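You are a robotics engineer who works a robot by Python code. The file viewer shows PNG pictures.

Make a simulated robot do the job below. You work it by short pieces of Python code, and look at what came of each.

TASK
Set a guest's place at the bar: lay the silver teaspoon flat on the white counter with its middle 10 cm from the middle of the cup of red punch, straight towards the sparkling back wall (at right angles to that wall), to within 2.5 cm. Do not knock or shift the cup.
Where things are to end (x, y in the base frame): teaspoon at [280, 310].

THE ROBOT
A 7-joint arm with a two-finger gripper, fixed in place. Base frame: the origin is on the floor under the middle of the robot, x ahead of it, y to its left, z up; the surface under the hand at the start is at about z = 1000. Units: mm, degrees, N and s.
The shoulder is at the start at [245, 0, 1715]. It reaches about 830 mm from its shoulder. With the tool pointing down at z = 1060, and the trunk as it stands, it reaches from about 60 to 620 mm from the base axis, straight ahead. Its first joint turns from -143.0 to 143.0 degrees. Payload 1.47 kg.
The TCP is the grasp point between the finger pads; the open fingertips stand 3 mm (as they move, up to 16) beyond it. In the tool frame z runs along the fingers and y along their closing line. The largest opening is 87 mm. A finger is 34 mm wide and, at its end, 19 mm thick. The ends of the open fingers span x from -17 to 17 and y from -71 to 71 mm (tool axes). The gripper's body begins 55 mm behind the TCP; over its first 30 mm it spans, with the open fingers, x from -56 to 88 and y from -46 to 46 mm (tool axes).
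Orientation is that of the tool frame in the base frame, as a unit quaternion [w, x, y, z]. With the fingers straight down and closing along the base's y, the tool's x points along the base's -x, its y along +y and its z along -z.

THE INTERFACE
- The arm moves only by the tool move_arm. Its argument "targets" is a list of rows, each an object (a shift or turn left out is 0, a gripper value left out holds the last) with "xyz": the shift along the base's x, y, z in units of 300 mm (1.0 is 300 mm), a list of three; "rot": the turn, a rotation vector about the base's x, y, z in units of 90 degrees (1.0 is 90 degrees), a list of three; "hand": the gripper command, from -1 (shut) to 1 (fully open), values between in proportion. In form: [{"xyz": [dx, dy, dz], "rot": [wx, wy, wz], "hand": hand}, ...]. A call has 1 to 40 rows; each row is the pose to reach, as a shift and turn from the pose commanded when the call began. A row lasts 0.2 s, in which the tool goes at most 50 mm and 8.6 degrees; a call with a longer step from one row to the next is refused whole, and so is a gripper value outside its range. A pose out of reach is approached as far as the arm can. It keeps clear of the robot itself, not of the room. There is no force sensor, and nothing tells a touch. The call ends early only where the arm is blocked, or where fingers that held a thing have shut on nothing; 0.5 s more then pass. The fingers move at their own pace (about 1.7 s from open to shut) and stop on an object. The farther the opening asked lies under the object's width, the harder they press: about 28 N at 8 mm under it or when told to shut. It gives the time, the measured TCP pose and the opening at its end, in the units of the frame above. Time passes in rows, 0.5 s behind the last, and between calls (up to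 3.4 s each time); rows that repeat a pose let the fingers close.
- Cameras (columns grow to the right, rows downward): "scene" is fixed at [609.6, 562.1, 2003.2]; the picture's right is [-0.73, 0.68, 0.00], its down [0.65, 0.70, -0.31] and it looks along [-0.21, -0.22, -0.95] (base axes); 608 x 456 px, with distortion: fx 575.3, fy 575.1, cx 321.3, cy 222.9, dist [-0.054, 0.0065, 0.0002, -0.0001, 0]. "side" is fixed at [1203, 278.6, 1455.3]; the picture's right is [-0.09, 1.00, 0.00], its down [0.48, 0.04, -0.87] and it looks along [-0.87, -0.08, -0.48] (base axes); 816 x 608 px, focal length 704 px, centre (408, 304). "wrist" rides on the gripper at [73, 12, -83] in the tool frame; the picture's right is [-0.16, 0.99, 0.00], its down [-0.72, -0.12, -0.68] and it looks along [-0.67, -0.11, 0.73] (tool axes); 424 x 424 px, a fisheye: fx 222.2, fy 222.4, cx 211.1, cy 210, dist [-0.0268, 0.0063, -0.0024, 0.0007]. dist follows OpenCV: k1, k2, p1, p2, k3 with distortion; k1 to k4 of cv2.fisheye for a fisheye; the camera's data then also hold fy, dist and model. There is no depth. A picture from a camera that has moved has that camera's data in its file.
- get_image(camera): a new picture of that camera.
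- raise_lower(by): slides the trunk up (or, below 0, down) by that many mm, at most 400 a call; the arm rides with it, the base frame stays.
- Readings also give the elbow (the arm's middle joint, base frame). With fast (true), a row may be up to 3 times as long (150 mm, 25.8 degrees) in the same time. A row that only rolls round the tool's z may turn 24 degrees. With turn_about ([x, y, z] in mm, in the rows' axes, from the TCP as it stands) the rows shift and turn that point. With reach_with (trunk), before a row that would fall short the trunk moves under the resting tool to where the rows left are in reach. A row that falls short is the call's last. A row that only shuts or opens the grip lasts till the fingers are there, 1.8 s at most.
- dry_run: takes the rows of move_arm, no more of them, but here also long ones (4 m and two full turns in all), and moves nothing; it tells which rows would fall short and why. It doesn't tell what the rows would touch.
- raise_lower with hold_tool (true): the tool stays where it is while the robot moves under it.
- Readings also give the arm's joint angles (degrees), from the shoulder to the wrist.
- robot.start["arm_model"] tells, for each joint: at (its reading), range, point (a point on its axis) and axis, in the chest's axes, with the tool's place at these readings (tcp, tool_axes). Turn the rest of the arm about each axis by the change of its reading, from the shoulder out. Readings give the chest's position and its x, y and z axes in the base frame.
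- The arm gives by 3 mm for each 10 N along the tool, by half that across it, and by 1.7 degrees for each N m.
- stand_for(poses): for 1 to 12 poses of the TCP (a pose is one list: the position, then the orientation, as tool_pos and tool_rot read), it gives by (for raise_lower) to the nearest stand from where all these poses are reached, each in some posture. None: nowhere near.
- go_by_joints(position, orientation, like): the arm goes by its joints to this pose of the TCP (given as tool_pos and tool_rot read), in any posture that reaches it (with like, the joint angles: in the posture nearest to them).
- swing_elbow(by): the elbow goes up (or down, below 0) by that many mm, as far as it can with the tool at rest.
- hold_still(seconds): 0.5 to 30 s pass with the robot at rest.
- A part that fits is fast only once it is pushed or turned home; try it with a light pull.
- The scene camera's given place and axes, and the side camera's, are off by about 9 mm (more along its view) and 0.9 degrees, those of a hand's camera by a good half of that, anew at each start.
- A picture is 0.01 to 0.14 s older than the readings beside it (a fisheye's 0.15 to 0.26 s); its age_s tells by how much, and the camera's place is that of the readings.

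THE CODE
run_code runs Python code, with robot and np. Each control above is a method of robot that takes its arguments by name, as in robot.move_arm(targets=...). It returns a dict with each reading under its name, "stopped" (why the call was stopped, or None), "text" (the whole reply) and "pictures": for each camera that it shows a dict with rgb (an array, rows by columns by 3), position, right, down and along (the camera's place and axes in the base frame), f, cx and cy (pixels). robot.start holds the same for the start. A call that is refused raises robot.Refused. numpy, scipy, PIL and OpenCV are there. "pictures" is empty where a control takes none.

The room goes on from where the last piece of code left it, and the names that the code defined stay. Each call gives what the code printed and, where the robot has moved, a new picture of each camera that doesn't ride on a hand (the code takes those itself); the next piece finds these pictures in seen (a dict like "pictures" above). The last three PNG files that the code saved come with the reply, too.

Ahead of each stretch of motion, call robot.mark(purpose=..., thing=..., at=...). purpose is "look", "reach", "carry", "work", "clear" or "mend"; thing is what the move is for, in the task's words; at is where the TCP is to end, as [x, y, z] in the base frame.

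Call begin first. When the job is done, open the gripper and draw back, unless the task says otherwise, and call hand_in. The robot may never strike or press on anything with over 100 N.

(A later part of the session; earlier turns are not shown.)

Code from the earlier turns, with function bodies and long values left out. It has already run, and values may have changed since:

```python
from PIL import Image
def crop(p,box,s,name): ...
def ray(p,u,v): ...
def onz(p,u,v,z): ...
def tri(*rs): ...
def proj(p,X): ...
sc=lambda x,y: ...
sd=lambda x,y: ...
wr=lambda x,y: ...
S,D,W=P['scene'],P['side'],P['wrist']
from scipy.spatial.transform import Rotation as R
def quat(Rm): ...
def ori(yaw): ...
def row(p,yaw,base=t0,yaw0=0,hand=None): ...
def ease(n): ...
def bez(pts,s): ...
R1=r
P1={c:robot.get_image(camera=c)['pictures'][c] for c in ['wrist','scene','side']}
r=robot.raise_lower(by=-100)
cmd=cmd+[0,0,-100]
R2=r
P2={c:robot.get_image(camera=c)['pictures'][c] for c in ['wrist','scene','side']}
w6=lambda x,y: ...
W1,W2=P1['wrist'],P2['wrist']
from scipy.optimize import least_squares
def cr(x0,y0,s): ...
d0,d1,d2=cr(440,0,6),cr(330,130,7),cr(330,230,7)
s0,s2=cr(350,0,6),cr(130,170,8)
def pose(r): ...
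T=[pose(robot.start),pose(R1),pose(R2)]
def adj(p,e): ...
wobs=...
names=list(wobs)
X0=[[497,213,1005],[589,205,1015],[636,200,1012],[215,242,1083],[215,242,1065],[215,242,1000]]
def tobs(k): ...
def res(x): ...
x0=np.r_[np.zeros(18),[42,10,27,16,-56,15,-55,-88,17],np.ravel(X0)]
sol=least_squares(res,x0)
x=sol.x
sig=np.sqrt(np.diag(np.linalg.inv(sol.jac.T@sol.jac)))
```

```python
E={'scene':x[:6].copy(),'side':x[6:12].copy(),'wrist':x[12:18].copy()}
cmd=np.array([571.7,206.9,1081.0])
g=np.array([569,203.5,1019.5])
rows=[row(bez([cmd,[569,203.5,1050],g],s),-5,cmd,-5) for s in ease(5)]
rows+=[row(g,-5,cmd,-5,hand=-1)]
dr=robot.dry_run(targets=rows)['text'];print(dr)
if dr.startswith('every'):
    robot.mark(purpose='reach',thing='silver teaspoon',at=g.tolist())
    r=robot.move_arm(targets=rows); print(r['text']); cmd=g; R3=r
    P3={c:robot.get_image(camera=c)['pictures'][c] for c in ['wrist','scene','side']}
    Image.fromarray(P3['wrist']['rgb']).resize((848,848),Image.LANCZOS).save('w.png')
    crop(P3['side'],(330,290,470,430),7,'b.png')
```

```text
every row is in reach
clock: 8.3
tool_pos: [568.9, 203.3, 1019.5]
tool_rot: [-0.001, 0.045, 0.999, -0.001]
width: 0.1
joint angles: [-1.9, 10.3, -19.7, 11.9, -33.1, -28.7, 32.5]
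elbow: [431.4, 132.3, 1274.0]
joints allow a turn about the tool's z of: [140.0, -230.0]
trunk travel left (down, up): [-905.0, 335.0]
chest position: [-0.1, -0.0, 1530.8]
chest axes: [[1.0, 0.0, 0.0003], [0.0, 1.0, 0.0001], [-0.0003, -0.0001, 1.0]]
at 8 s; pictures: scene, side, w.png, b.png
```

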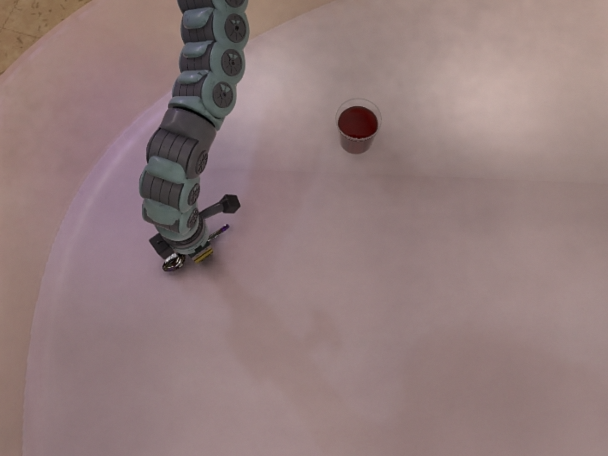

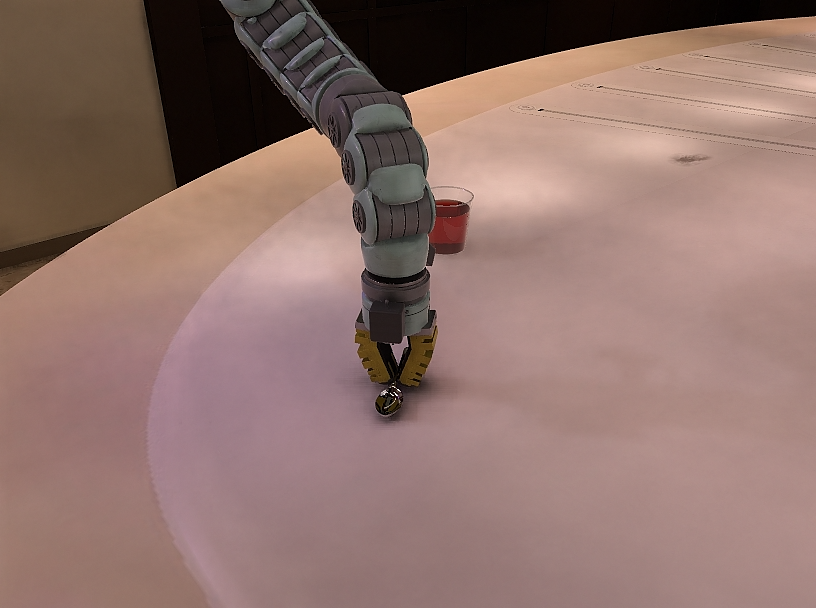

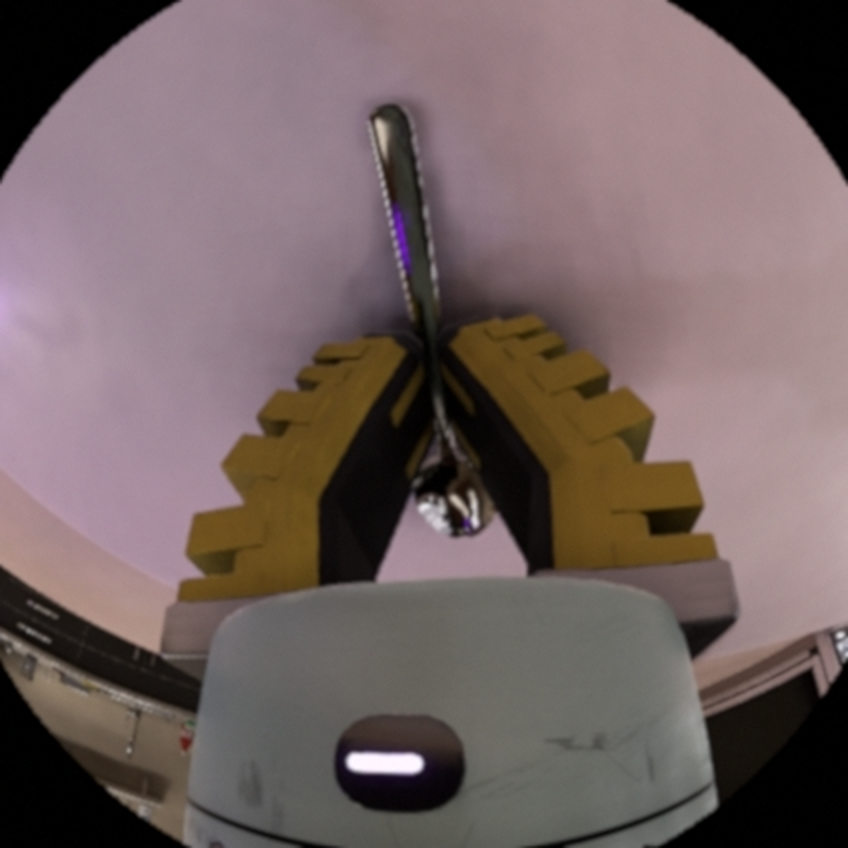

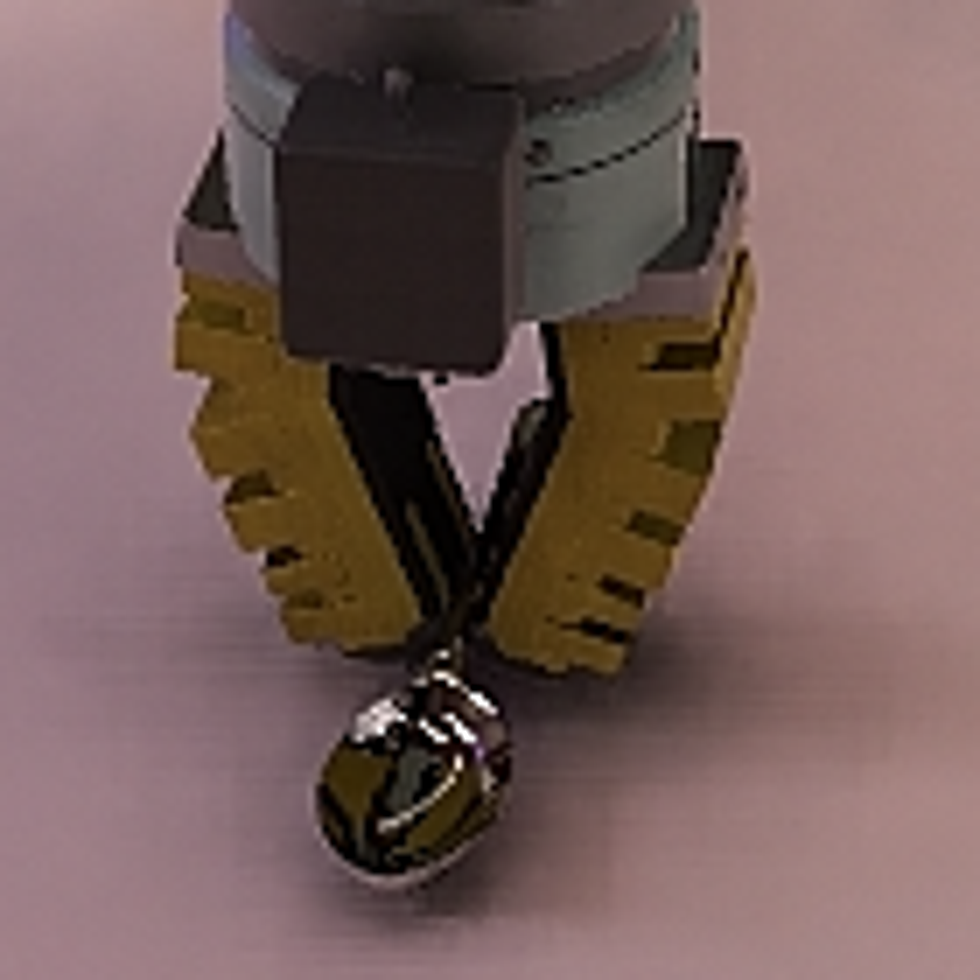

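```python
def avg(c,n=4):
    ps=[robot.get_image(camera=c)['pictures'][c] for _ in range(n)]
    p=dict(ps[-1]); p['rgb']=np.mean([q['rgb'] for q in ps],0).astype(np.uint8); return p
def bright(p):
    q=dict(p); q['rgb']=(255*(p['rgb']/255.)**0.55).astype(np.uint8); return q
Wa=avg('wrist'); Da=avg('side'); Sa=avg('scene')
crop(bright(Wa),(160,130,280,280),7,'a.png');crop(bright(Da),(360,345,430,425),12,'b.png');crop(bright(Sa),(145,205,245,285),9,'c.png')
Xs=x[27:].reshape(-1,3)
print((proj(adj(Wa,E['wrist']),Xs[:3])+.5)*2)
print((proj(adj(Da,E['side']),Xs[:3])+.5-[360,345])*12)
```

```text
[[385.63 109.93]
 [448.74 459.86]
 [461.98 535.41]]
[[588.67  20.06]
 [409.25 495.84]
 [301.64 852.7 ]]
at 8 s; pictures: a.png, b.png, c.png
```

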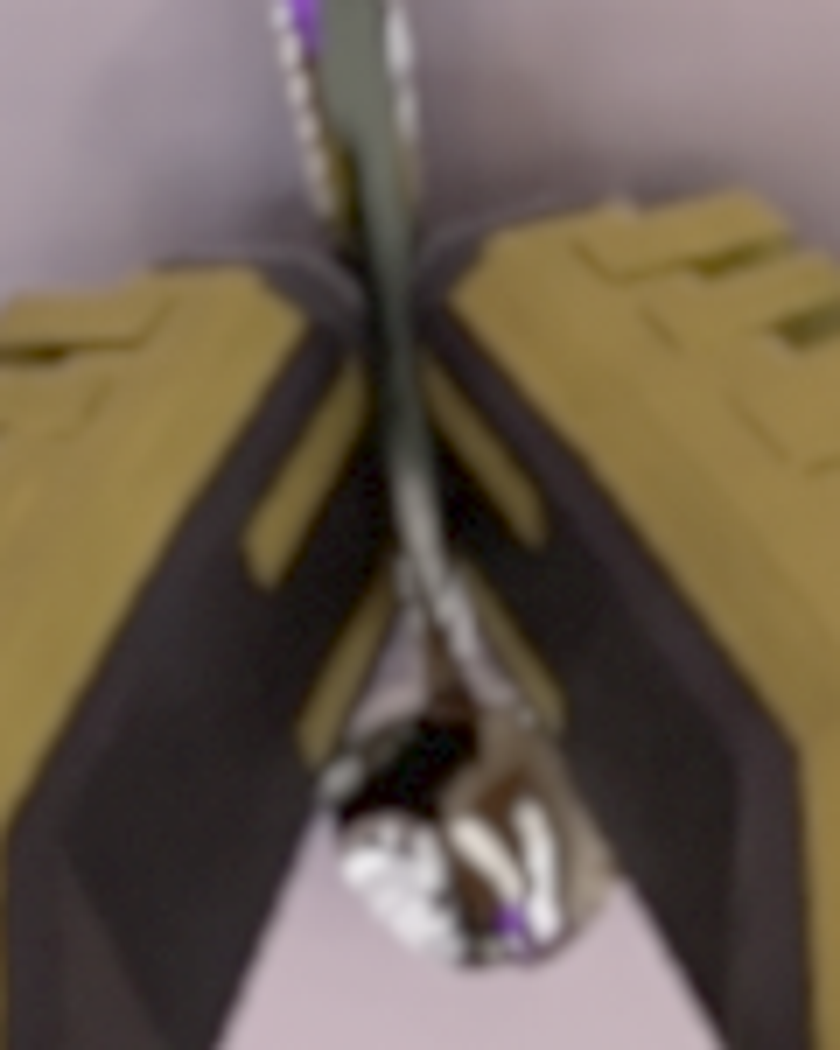

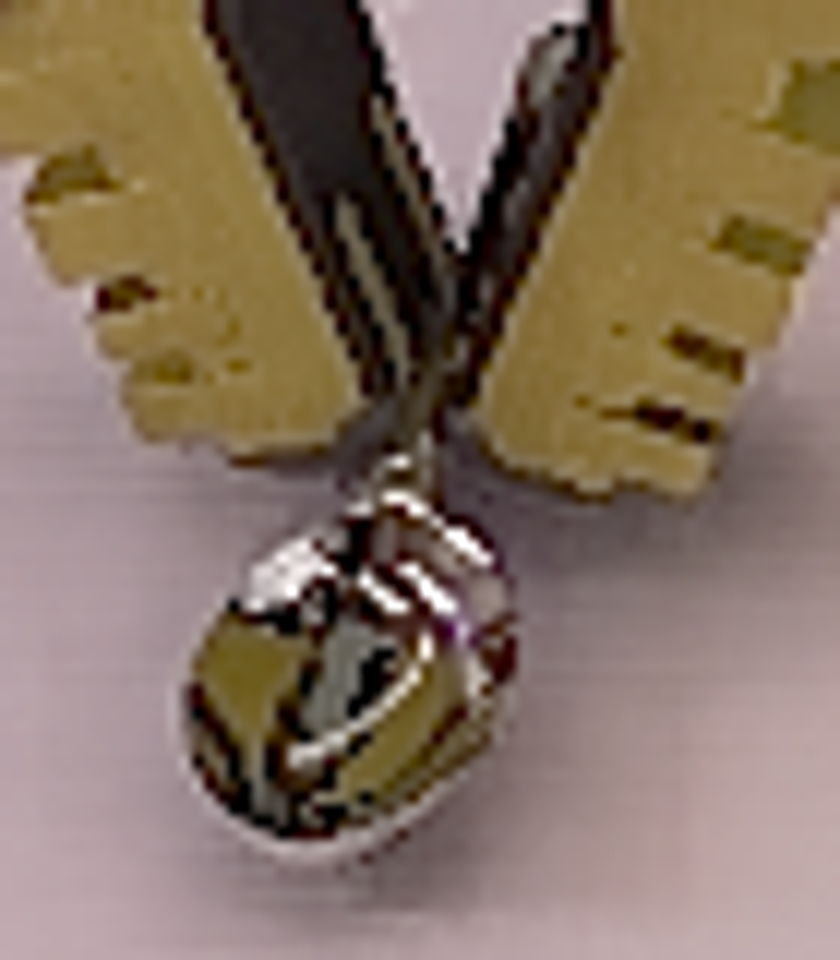

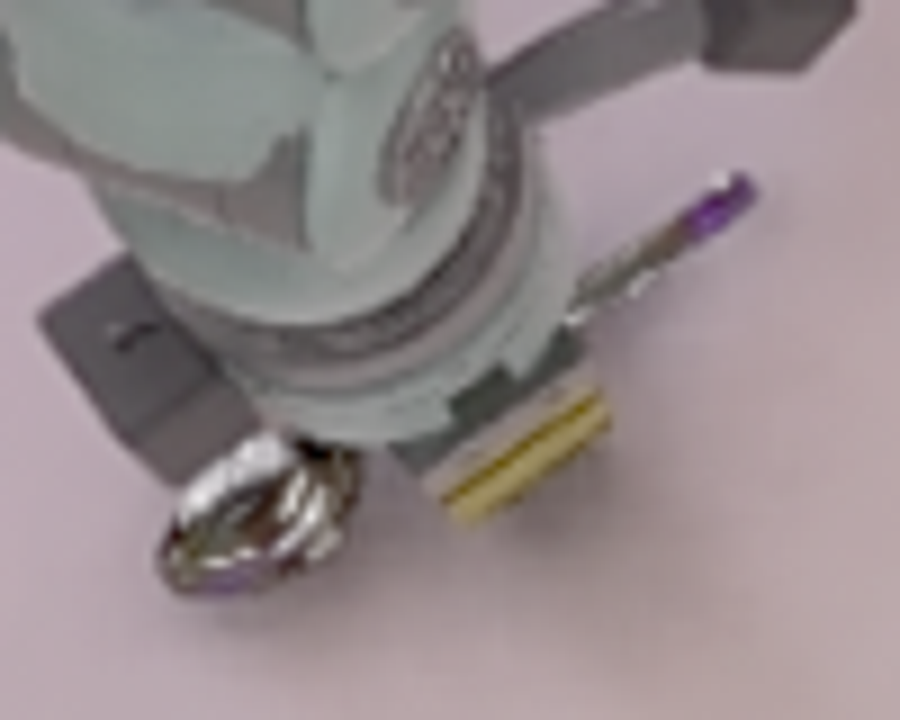

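```python
robot.mark(purpose='carry',thing='silver teaspoon',at=[282,314,1020])
g2=np.array([569,203.5,1045.])
rows=[row(cmd+(g2-cmd)*s,-5,cmd,-5) for s in ease(4)]
r=robot.move_arm(targets=rows); print(r['text']); cmd=g2; R4=r
P4={c:avg(c,2) for c in ['wrist','scene','side']}
Image.fromarray(P4['wrist']['rgb']).resize((848,848),Image.LANCZOS).save('w.png')
crop(P4['side'],(330,290,470,430),7,'b.png')
```

```text
clock: 9.6
tool_pos: [568.9, 203.4, 1046.0]
tool_rot: [-0.001, 0.045, 0.999, -0.001]
width: 0.1
joint angles: [-4.0, 9.4, -20.7, 14.9, -35.7, -31.5, 28.8]
elbow: [420.0, 138.5, 1279.6]
joints allow a turn about the tool's z of: [140.0, -200.0]
trunk travel left (down, up): [-905.0, 335.0]
chest position: [-0.2, -0.0, 1530.7]
chest axes: [[1.0, 0.0, 0.0], [0.0, 1.0, 0.0], [0.0, 0.0, 1.0]]
at 10 s; pictures: scene, side, w.png, b.png
```

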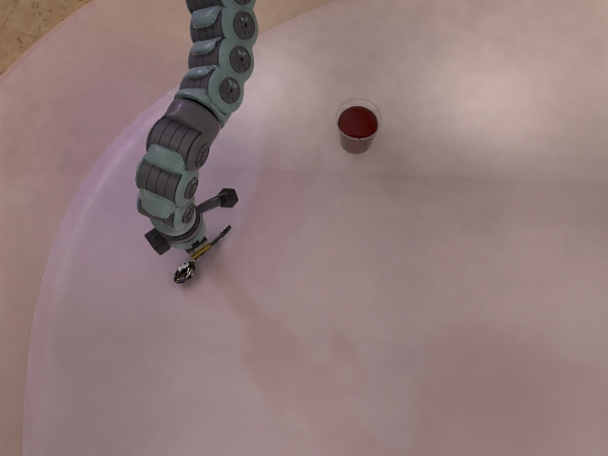

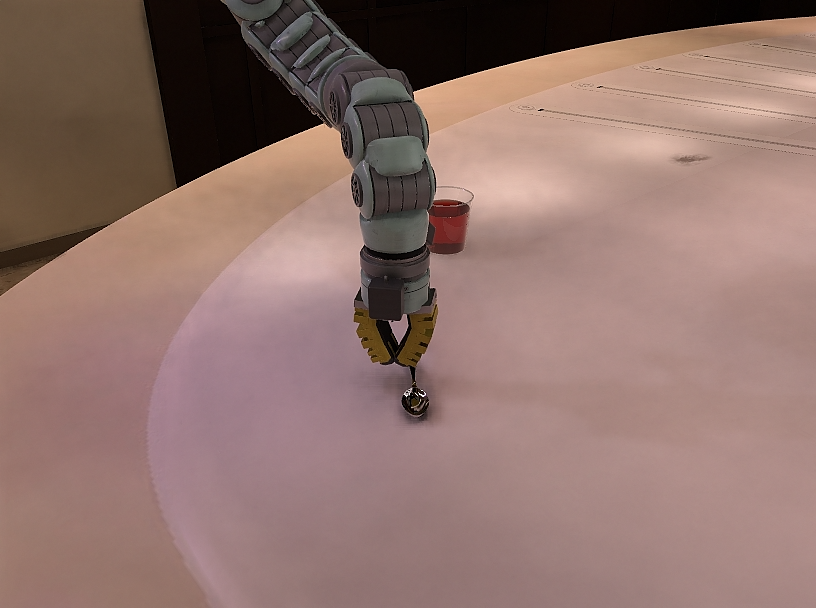

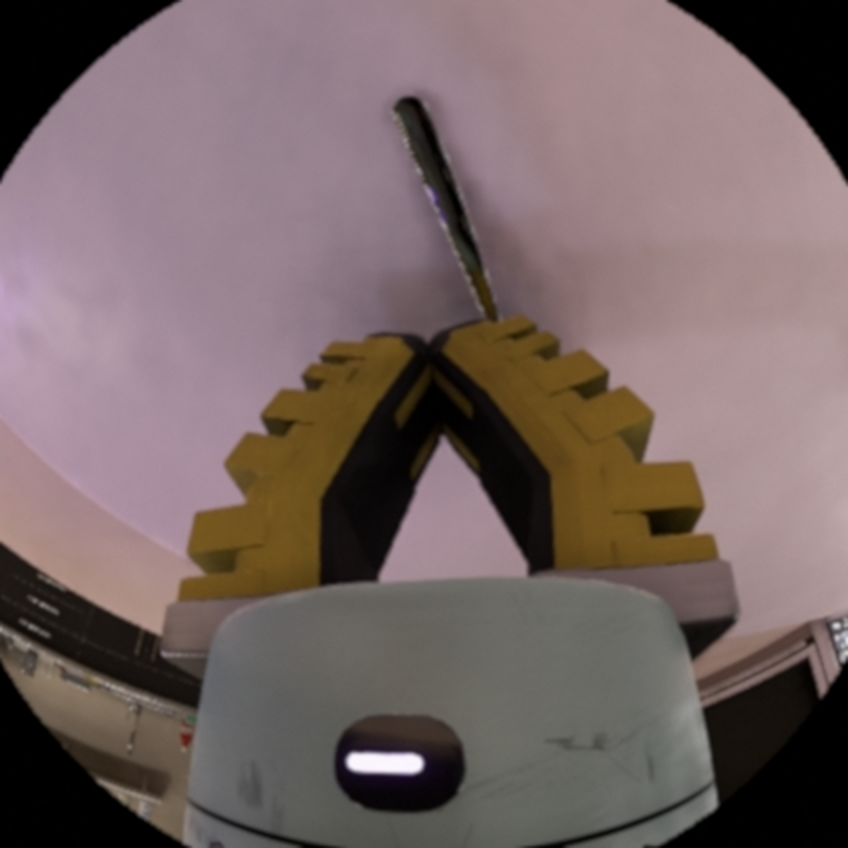

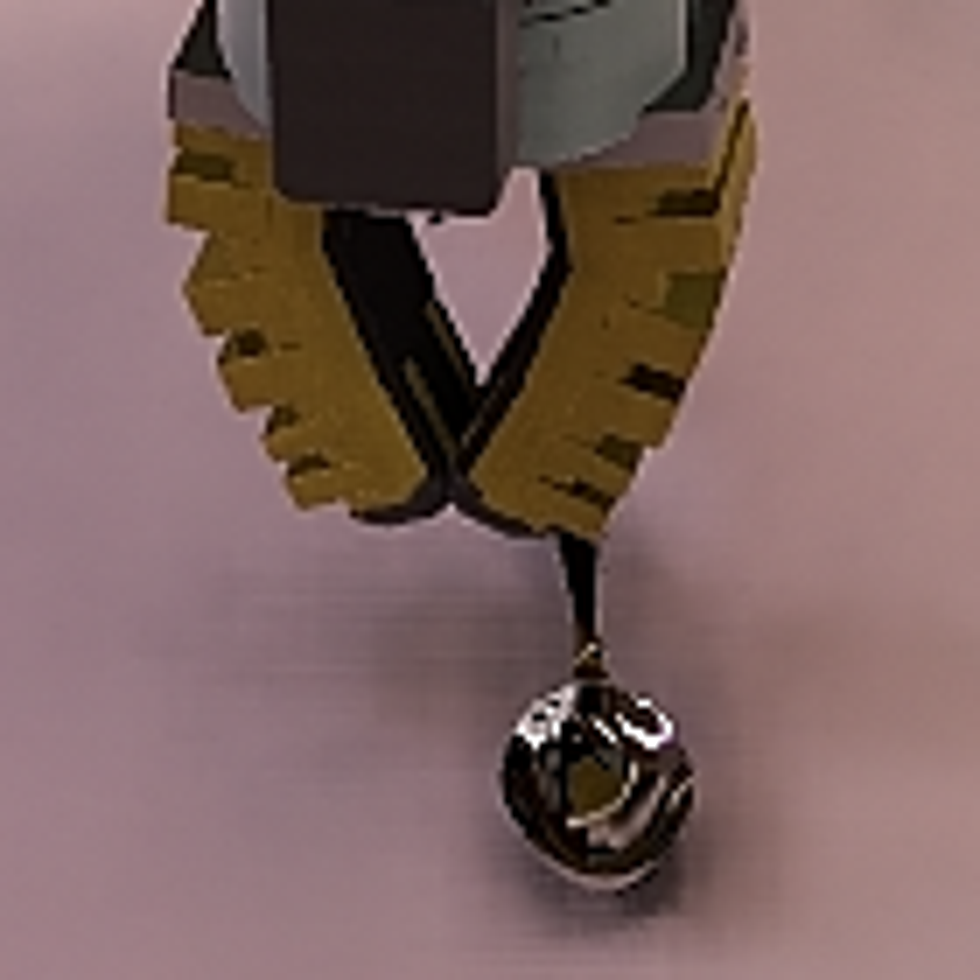

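```python
def ontool(p,uv,Tp,xv):
    o,d=ray(p,*uv); o=Tp[1].inv().apply(o-Tp[0]); d=Tp[1].inv().apply(d); return o+d*(xv-o[0])/d[0]
T4=pose(R4); D4=adj(P4['side'],E['side']); W4=adj(P4['wrist'],E['wrist']); S4=adj(P4['scene'],E['scene'])
d4=cr(330,290,7)
for uv in [(447,475),(450,503),(385,524),(520,536),(322,250),(570,268)]: print(uv,ontool(D4,d4(*uv),T4,-17))
for uv in [(428,350),(428,342),(385,334),(480,320)]: print(uv,ontool(W4,wr(*uv),T4,17))
print(ontool(W4,wr(441,435),T4,-17))
print('end',onz(W4,*wr(404,97),1004))
print('neck',onz(D4,*d4(591,678),1013.4),'tip',onz(D4,*d4(606,886),1010.1))
# handle width along its length, from the wrist picture before the grip
W2a=adj(W2,E['wrist'])
for l,rr in [((295,160),(372,150)),((330,290),(402,280)),((360,430),(420,420)),((392,585),(440,580)),((420,715),(455,712)),((380,965),(585,945))]:
    a,b=onz(W2a,*w6(*l),1009),onz(W2a,*w6(*rr),1009); print((a+b)/2,np.linalg.norm(a-b))
crop(bright(avg('scene')),(150,205,250,295),9,'c.png')
crop(bright(avg('side')),(360,330,440,425),12,'b.png')
crop(bright(D),(360,340,430,425),12,'a.png')
```

```text
(447, 475) [-17.    -0.87   1.78]
(450, 503) [-17.    -0.51   6.79]
(385, 524) [-17.   -10.61  11.72]
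(520, 536) [-17.    10.13  11.63]
(322, 250) [-17.   -18.8  -35.94]
(570, 268) [-17.    18.1  -36.42]
(428, 350) [17.   -1.07  2.53]
(428, 342) [17.   -1.03  5.76]
(385, 334) [ 17.   -11.27  11.98]
(480, 320) [17.   11.41 12.49]
[-17.    -2.51  10.55]
end [ 499.33  211.27 1004.  ]
neck [ 593.31  223.02 1013.4 ] tip [ 638.79  228.62 1010.1 ]
[ 507.26  209.24 1009.  ] 8.254213688635526
[ 523.07  208.58 1009.  ] 7.946404839003987
[ 540.13  206.78 1009.  ] 6.914718652994633
[ 560.31  204.61 1009.  ] 5.777921856829944
[ 578.43  202.72 1009.  ] 4.434745604138727
[ 617.4   199.56 1009.  ] 29.517012685540116
at 10 s; pictures: c.png, b.png, a.png
```

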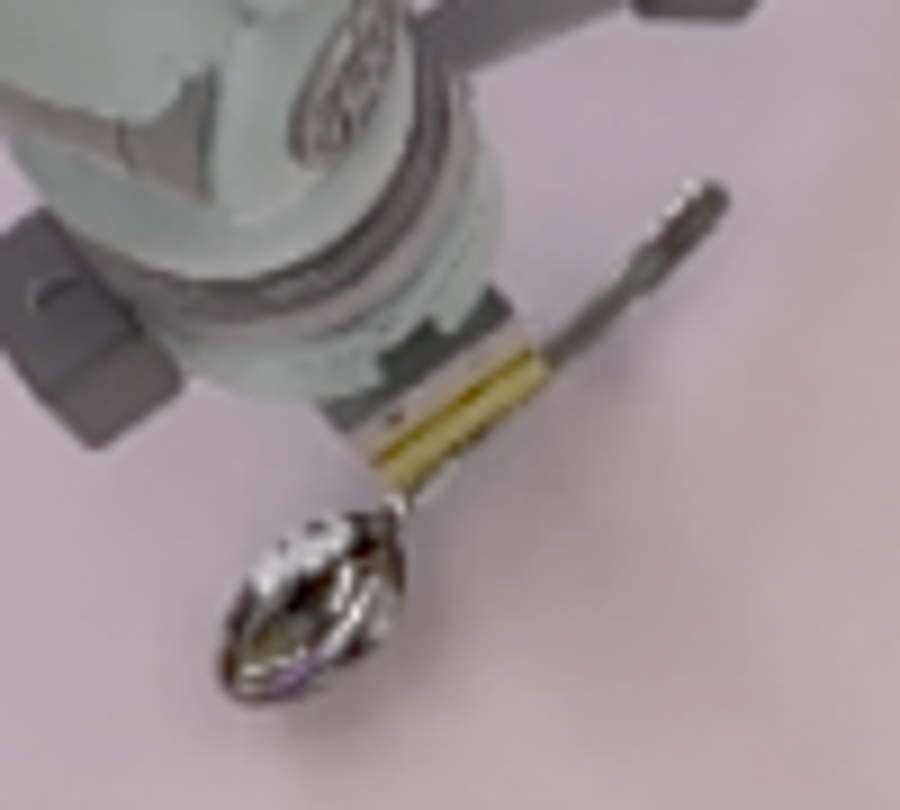

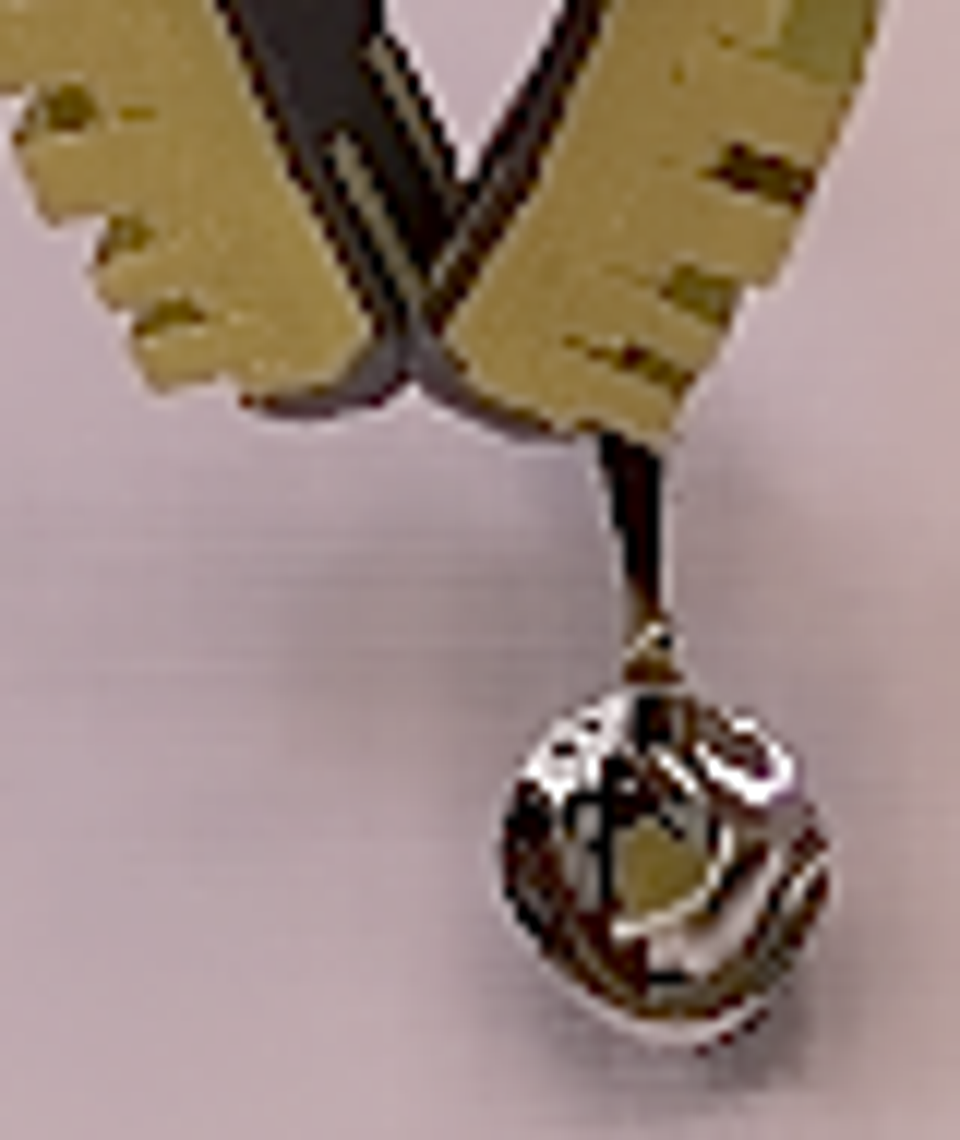

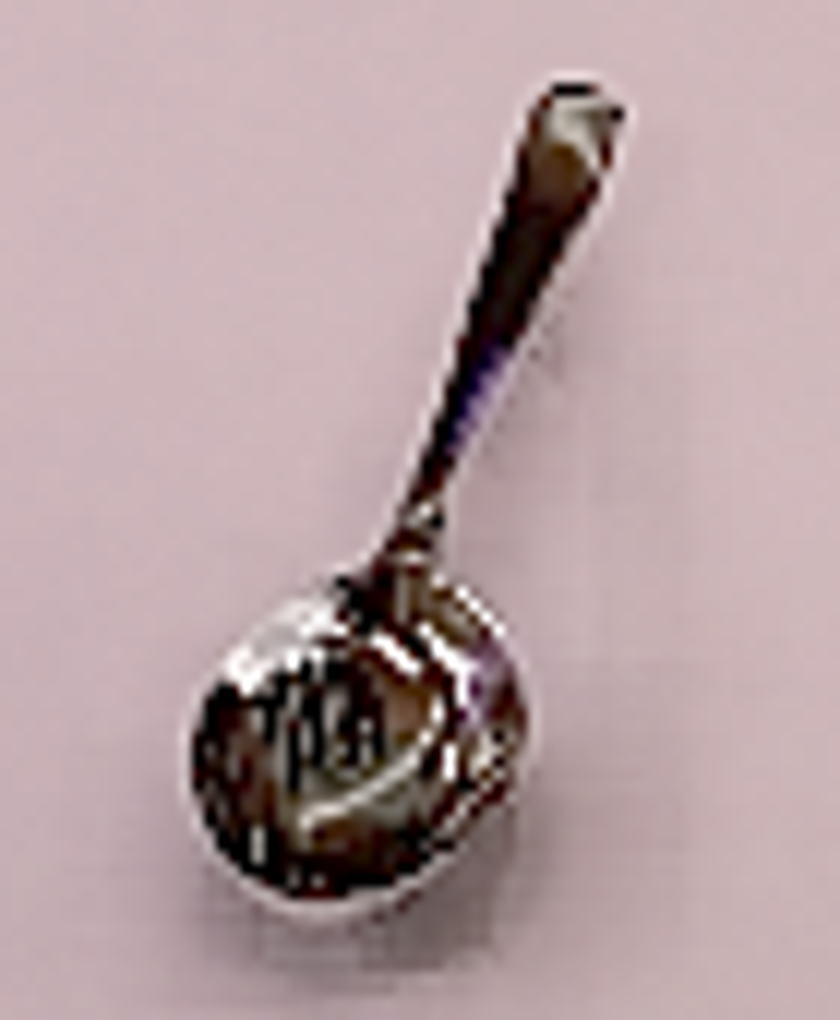

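```python
from scipy.ndimage import map_coordinates
def profile(p,A,B,ss):
    A=np.array(A,float);B=np.array(B,float);u=(B-A)/np.linalg.norm(B-A)
    gimg=p['rgb'].astype(float).mean(2); out=[]
    for s in ss:
        zs=np.arange(975,1045,0.5); ds=[]
        for o in (-2,0,2):
            pts=np.c_[np.tile(A+u*(s+o),(len(zs),1)),zs]; uv=proj(p,pts)
            v=map_coordinates(gimg,[uv[:,1],uv[:,0]],order=1); bg=np.percentile(v,75)
            w=np.clip(0.85*bg-v,0,0.4*bg); ds.append((w*zs).sum()/max(w.sum(),1e-6))
        out.append(round(np.mean(ds),1))
    return np.array(out)
ss=[20,30,40,50,60,70,80]
print(profile(adj(S,E['scene']),Xs[0,:2],Xs[2,:2],ss))
print(profile(adj(D,E['side']),Xs[0,:2],Xs[2,:2],ss[:-2]))
s5=cr(150,205,9); d5=cr(360,330,12)
print('end',tri(ray(S4,*s5(722,186)),ray(W4,*wr(404,97))))
print('neck',tri(ray(S4,*s5(388,514)),ray(D4,*d5(652,675))))
print('tip',tri(ray(S4,*s5(233,696)),ray(D4,*d5(678,1025))))
# side view centre line on the spoon's vertical plane
Dc=adj(D,E['side']); d6=cr(360,340,12)
u=(Xs[2]-Xs[0]);u[2]=0;u/=np.linalg.norm(u);n=np.array([-u[1],u[0],0])
for uv in [(572,140),(550,210),(520,280),(492,350),(462,420),(433,480),(415,525)]:
    o,d=ray(Dc,*d6(*uv)); X=o+d*((Xs[0]-o)@n)/(d@n); print(round((X-Xs[0])@u,1),round(X[2],1))
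```

```text
[ 998.9  997.7  998.8 1001.7 1002.2 1004.9 1007. ]
[1000.  1003.7 1004.5 1004.6 1000.4]
end (array([499.8, 210.9, 998.9]), [0.6, 0.6])
neck (array([ 593.2,  223.1, 1014. ]), [0.2, 0.2])
tip (array([ 638.1,  229.3, 1010.6]), [0.8, 0.8])
9.6 1003.2
21.8 1003.0
37.7 1005.6
52.1 1007.5
66.9 1009.9
80.7 1012.9
89.1 1014.0
at 10 s; pictures: none, as the robot has not moved
```

```python
cmd=np.array([569,203.5,1045.]); gy=7.4
g=np.array([572.8,220.6,1013.0])
rows=[row(bez([cmd,[572.8,220.6,1046],[572.8,220.6,1040],g+[0,0,2.5]],s),-5+(gy+5)*min(1,s/0.7),cmd,-5,hand=-0.5) for s in ease(8)]
rows+=[row(g+[0,0,1],gy,cmd,-5,hand=-1),row(g,gy,cmd,-5),row(g,gy,cmd,-5),row(g,gy,cmd,-5)]
dr=robot.dry_run(targets=rows)['text'];print(dr)
if dr.startswith('every'):
    robot.mark(purpose='mend',thing='silver teaspoon',at=g.tolist())
    r=robot.move_arm(targets=rows); print(r['text']); cmd=g; cyaw=gy; R5=r
    P5={c:avg(c,2) for c in ['wrist','scene','side']}
    Image.fromarray(P5['wrist']['rgb']).resize((848,848),Image.LANCZOS).save('w.png')
    crop(bright(P5['side']),(350,300,480,430),7,'b.png')
```

```text
every row is in reach
clock: 12.2
tool_pos: [573.7, 222.4, 1014.6]
tool_rot: [0.0, -0.065, 0.998, 0.001]
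width: 2.9
joint angles: [-1.9, 13.0, -19.3, 8.0, -29.5, -26.5, 27.1]
elbow: [448.7, 135.1, 1288.3]
joints allow a turn about the tool's z of: [140.0, -210.0]
trunk travel left (down, up): [-905.0, 335.0]
chest position: [-0.1, 0.1, 1530.8]
chest axes: [[1.0, 0.0, 0.0003], [0.0, 1.0, 0.0002], [-0.0003, -0.0002, 1.0]]
at 12 s; pictures: scene, side, w.png, b.png
```

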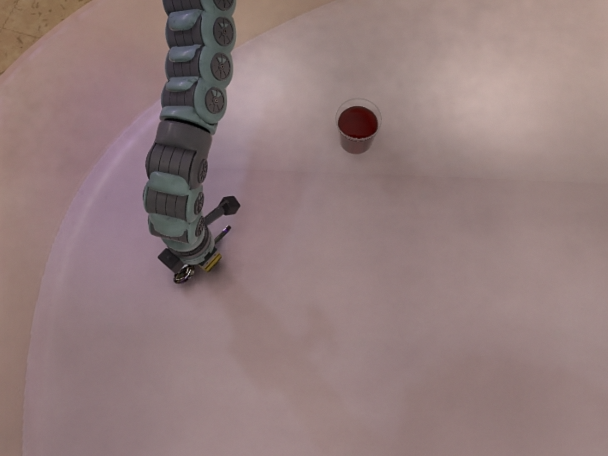

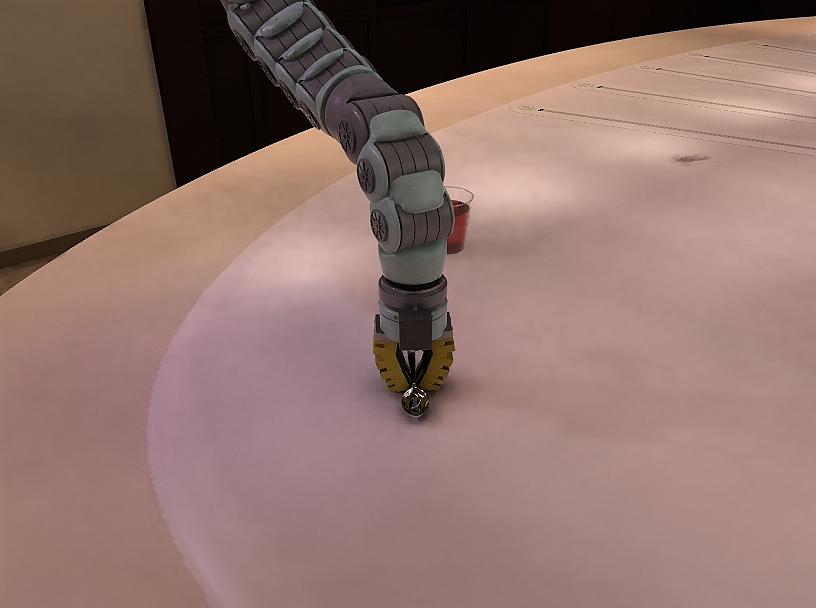

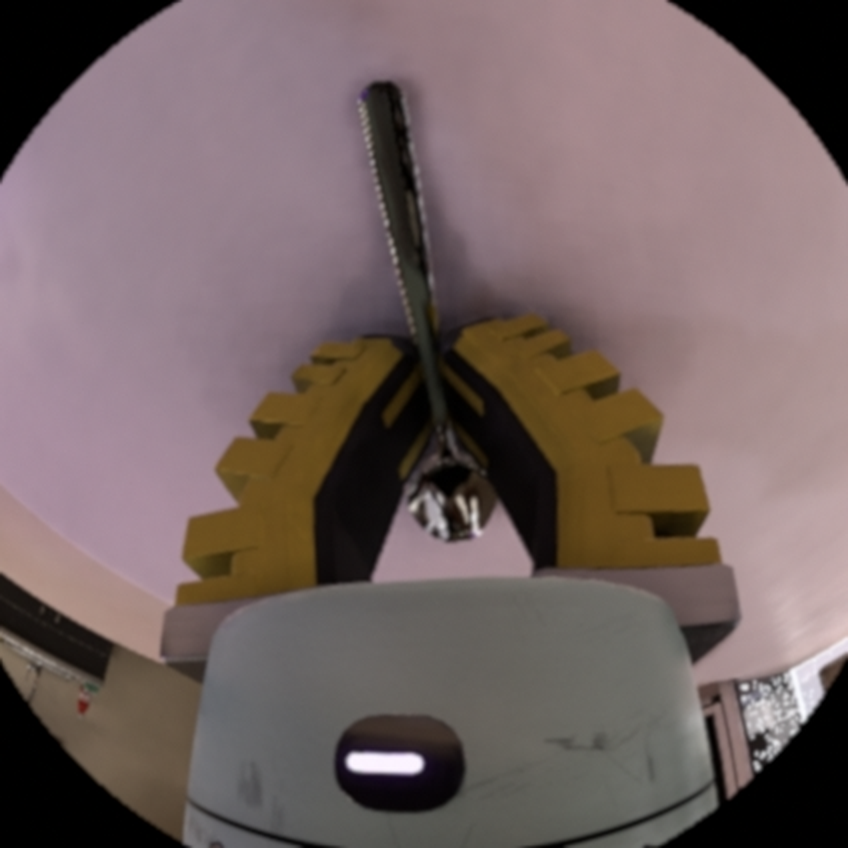

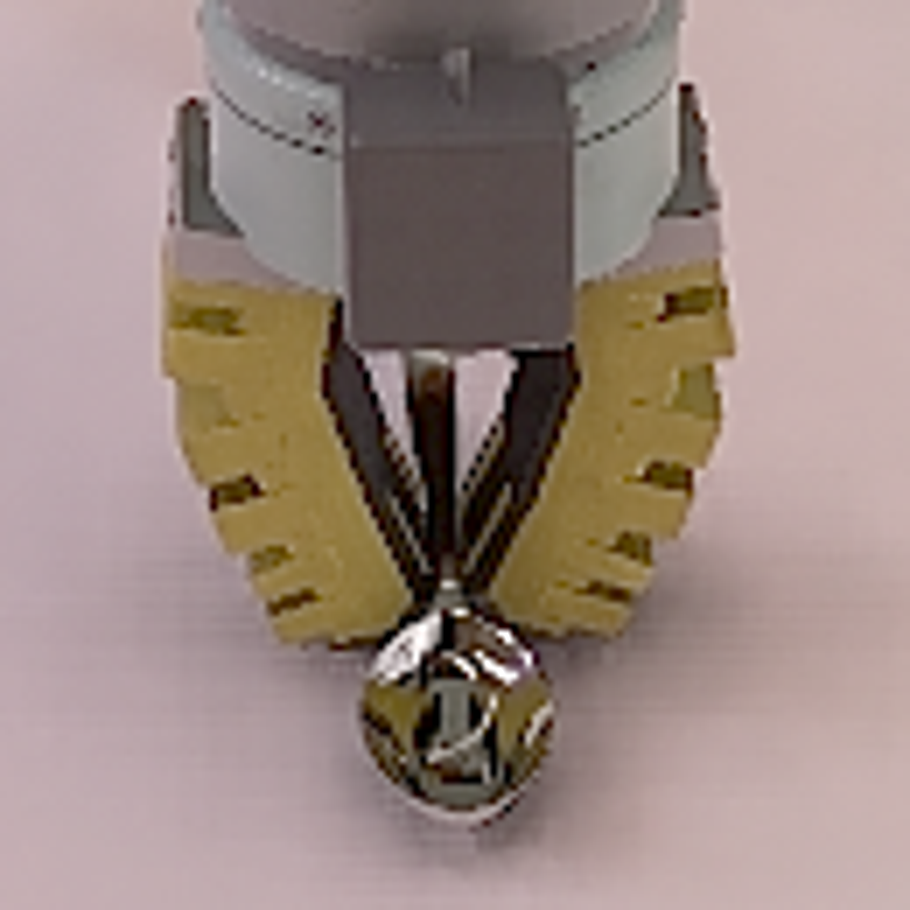

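```python
robot.mark(purpose='carry',thing='silver teaspoon',at=[285,311,1015])
g2=cmd+[0,0,30]
rows=[row(cmd+(g2-cmd)*s,cyaw,cmd,cyaw) for s in ease(4)]
r=robot.move_arm(targets=rows); print(r['text']); cmd=g2; R6=r
P6={c:avg(c,2) for c in ['wrist','scene','side']}
Image.fromarray(P6['wrist']['rgb']).resize((848,848),Image.LANCZOS).save('w.png')
crop(bright(P6['side']),(350,300,480,430),7,'b.png')
crop(W,(330,280,424,410),7,'a.png')
```

```text
clock: 13.5
tool_pos: [572.1, 221.5, 1041.9]
tool_rot: [0.0, -0.065, 0.998, 0.0]
width: 0.0
joint angles: [-3.0, 11.2, -21.0, 12.1, -33.9, -30.0, 22.0]
elbow: [433.6, 143.9, 1289.7]
joints allow a turn about the tool's z of: [150.0, -210.0]
trunk travel left (down, up): [-905.0, 335.0]
chest position: [-0.2, -0.0, 1530.7]
chest axes: [[1.0, 0.0, 0.0], [0.0, 1.0, 0.0], [0.0, 0.0, 1.0]]
at 14 s; pictures: scene, side, w.png, b.png, a.png
```

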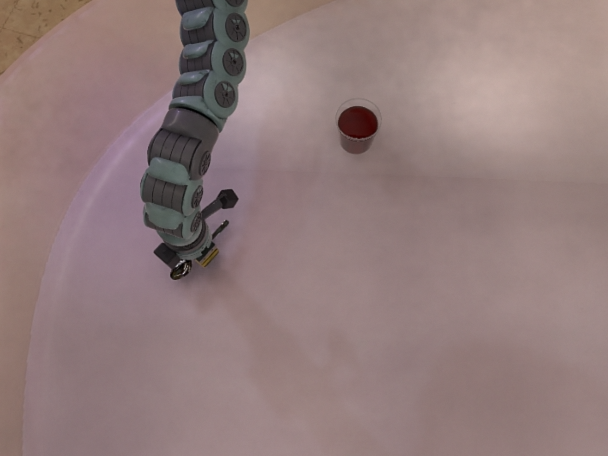

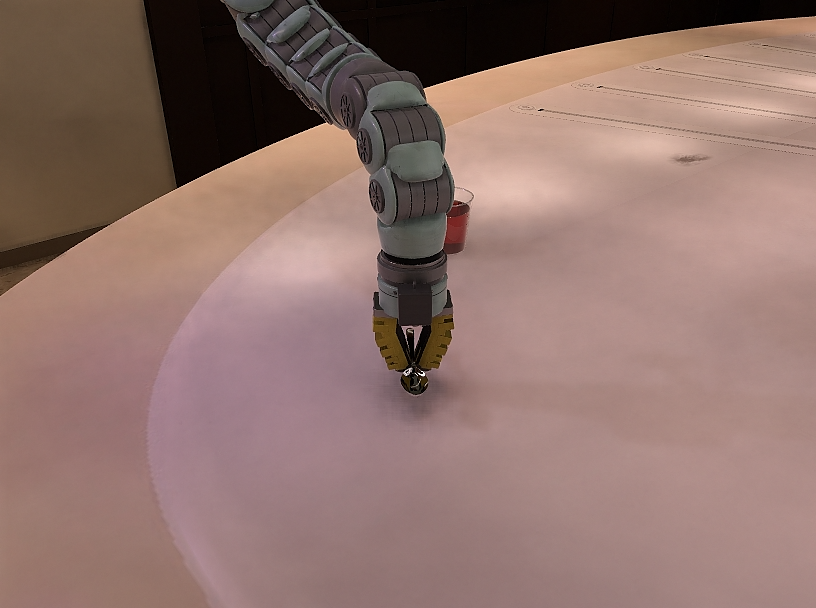

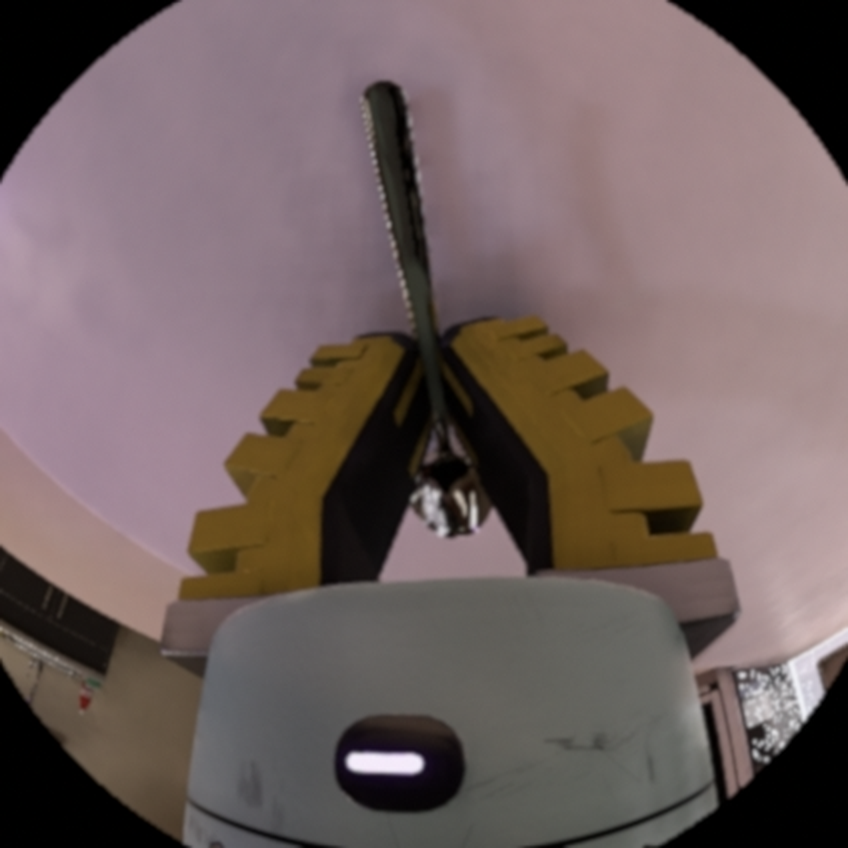

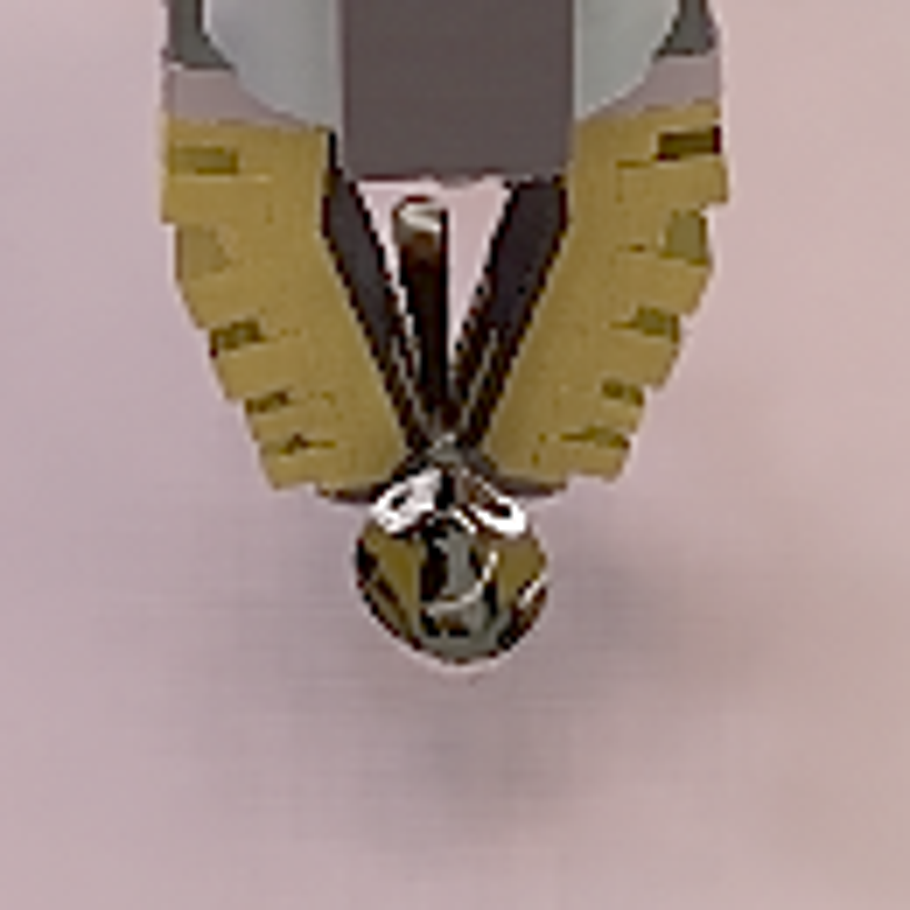

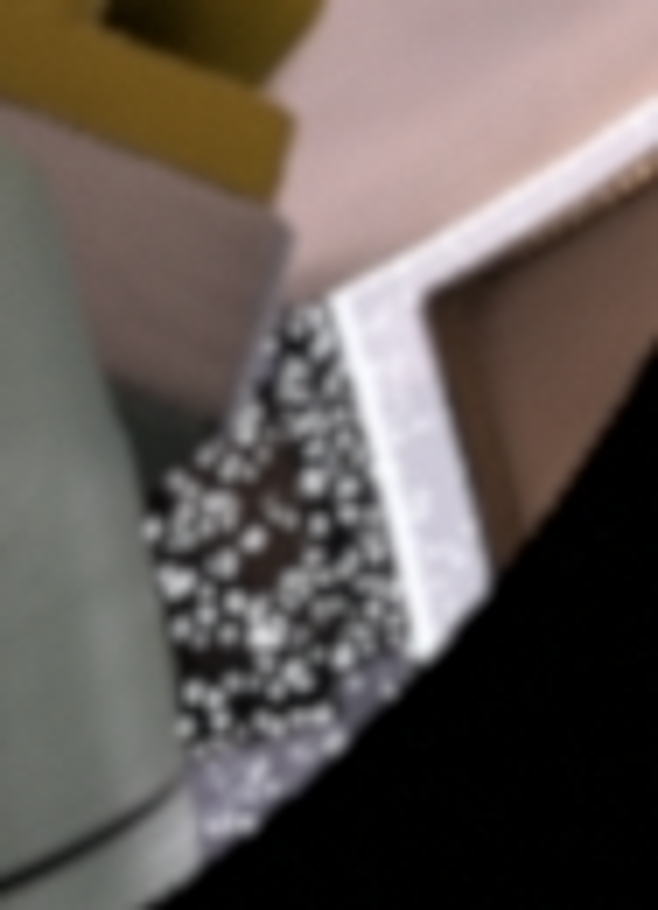

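```python
Wc=adj(W,E['wrist']); w7=cr(330,280,7)
a,b=onz(Wc,*w7(332,296),1001),onz(Wc,*w7(655,95),1001); e=b-a
print('back edge',a,b,'normal azimuth',np.degrees(np.arctan2(e[1],e[0]))-90)
cmd=np.array([572.3,221.2,1042.3]); cup=np.array([212.3,241.7])
h=np.array([284,310,1036.]); ty=-45
ss=ease(15); pts=[bez([cmd,[470,290,1046],[370,312,1046],h],s) for s in ss]; ys=[cyaw+(ty-cyaw)*min(1,s/0.85) for s in ss]
print('least distance, handle end to cup axis',min(np.linalg.norm((p+ori(y).apply([k,0,0]))[:2]-cup) for p,y in zip(pts,ys) for k in (0,40,88)))
rows=[row(p,y,cmd,cyaw) for p,y in zip(pts,ys)]
dr=robot.dry_run(targets=rows+[row([284,310,1016],ty,cmd,cyaw),row([290,320,1150],ty,cmd,cyaw)])['text'];print(dr)
```

```text
back edge [1706.4  1353.23 1001.  ] [1388.22 1636.09 1001.  ] normal azimuth 48.363327848678466
least distance, handle end to cup axis 99.02413847138484
every row is in reach
at 14 s; pictures: scene, side
```

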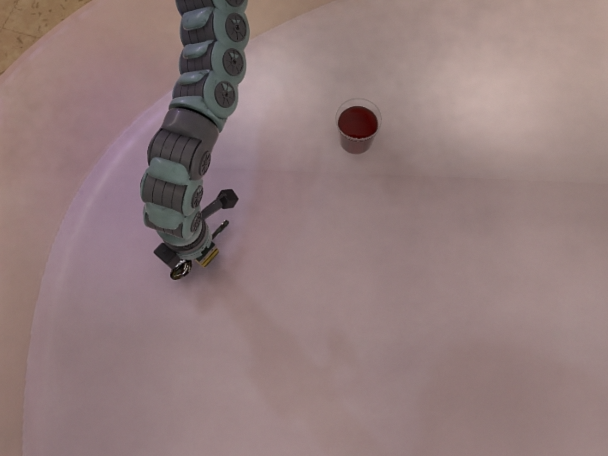

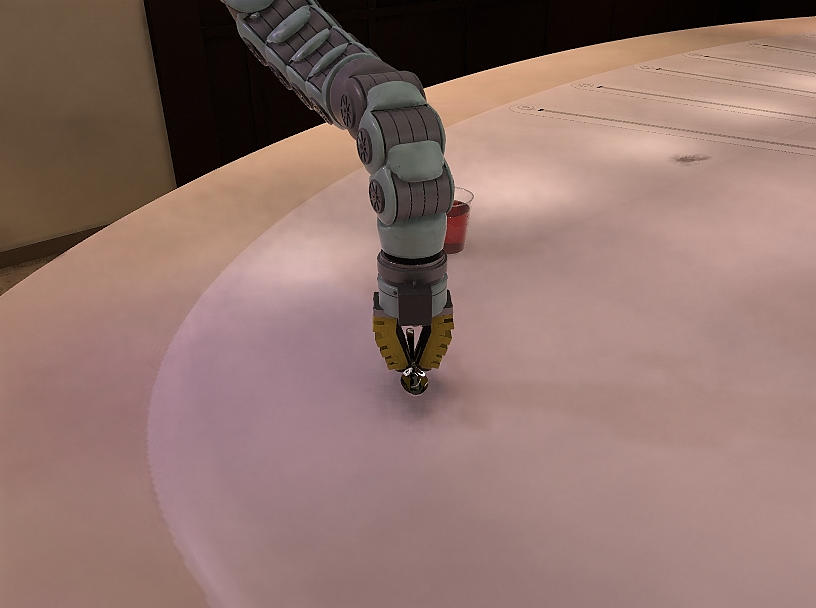

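```python
h=np.array([282,313,1028.]); ty=-43; pl=np.array([282,313,1016.3])
ss=ease(15); pts=[bez([cmd,[470,290,1046],[330,325,1052],h],s) for s in ss]; ys=[cyaw+(ty-cyaw)*min(1,s/0.85) for s in ss]
pts+=[[282,313,1022],[282,313,1018],pl]; ys+=[ty]*3
rows=[row(p,y,cmd,cyaw) for p,y in zip(pts,ys)]
dr=robot.dry_run(targets=rows)['text'];print(dr)
if dr.startswith('every'):
    robot.mark(purpose='carry',thing='silver teaspoon',at=pl.tolist())
    r=robot.move_arm(targets=rows); print(r['text']); cmd=pl; cyaw=ty; R7=r
    P7={c:avg(c,2) for c in ['wrist','scene','side']}
    Image.fromarray(P7['wrist']['rgb']).resize((848,848),Image.LANCZOS).save('w.png')
    crop(bright(P7['side']),(400,160,560,310),6,'b.png')
```

```text
every row is in reach
clock: 17.4
tool_pos: [282.2, 312.7, 1017.2]
tool_rot: [0.0, 0.366, 0.93, 0.002]
width: 0.0
joint angles: [-45.9, 1.4, -29.0, 18.5, -58.1, -28.5, 102.5]
elbow: [201.4, 178.7, 1274.1]
joints allow a turn about the tool's z of: [70.0, -310.0]
trunk travel left (down, up): [-905.0, 335.0]
chest position: [-0.2, -0.0, 1531.2]
chest axes: [[1.0, 0.0, 0.0001], [0.0, 1.0, 0.0], [-0.0001, 0.0, 1.0]]
at 17 s; pictures: scene, side, w.png, b.png
```

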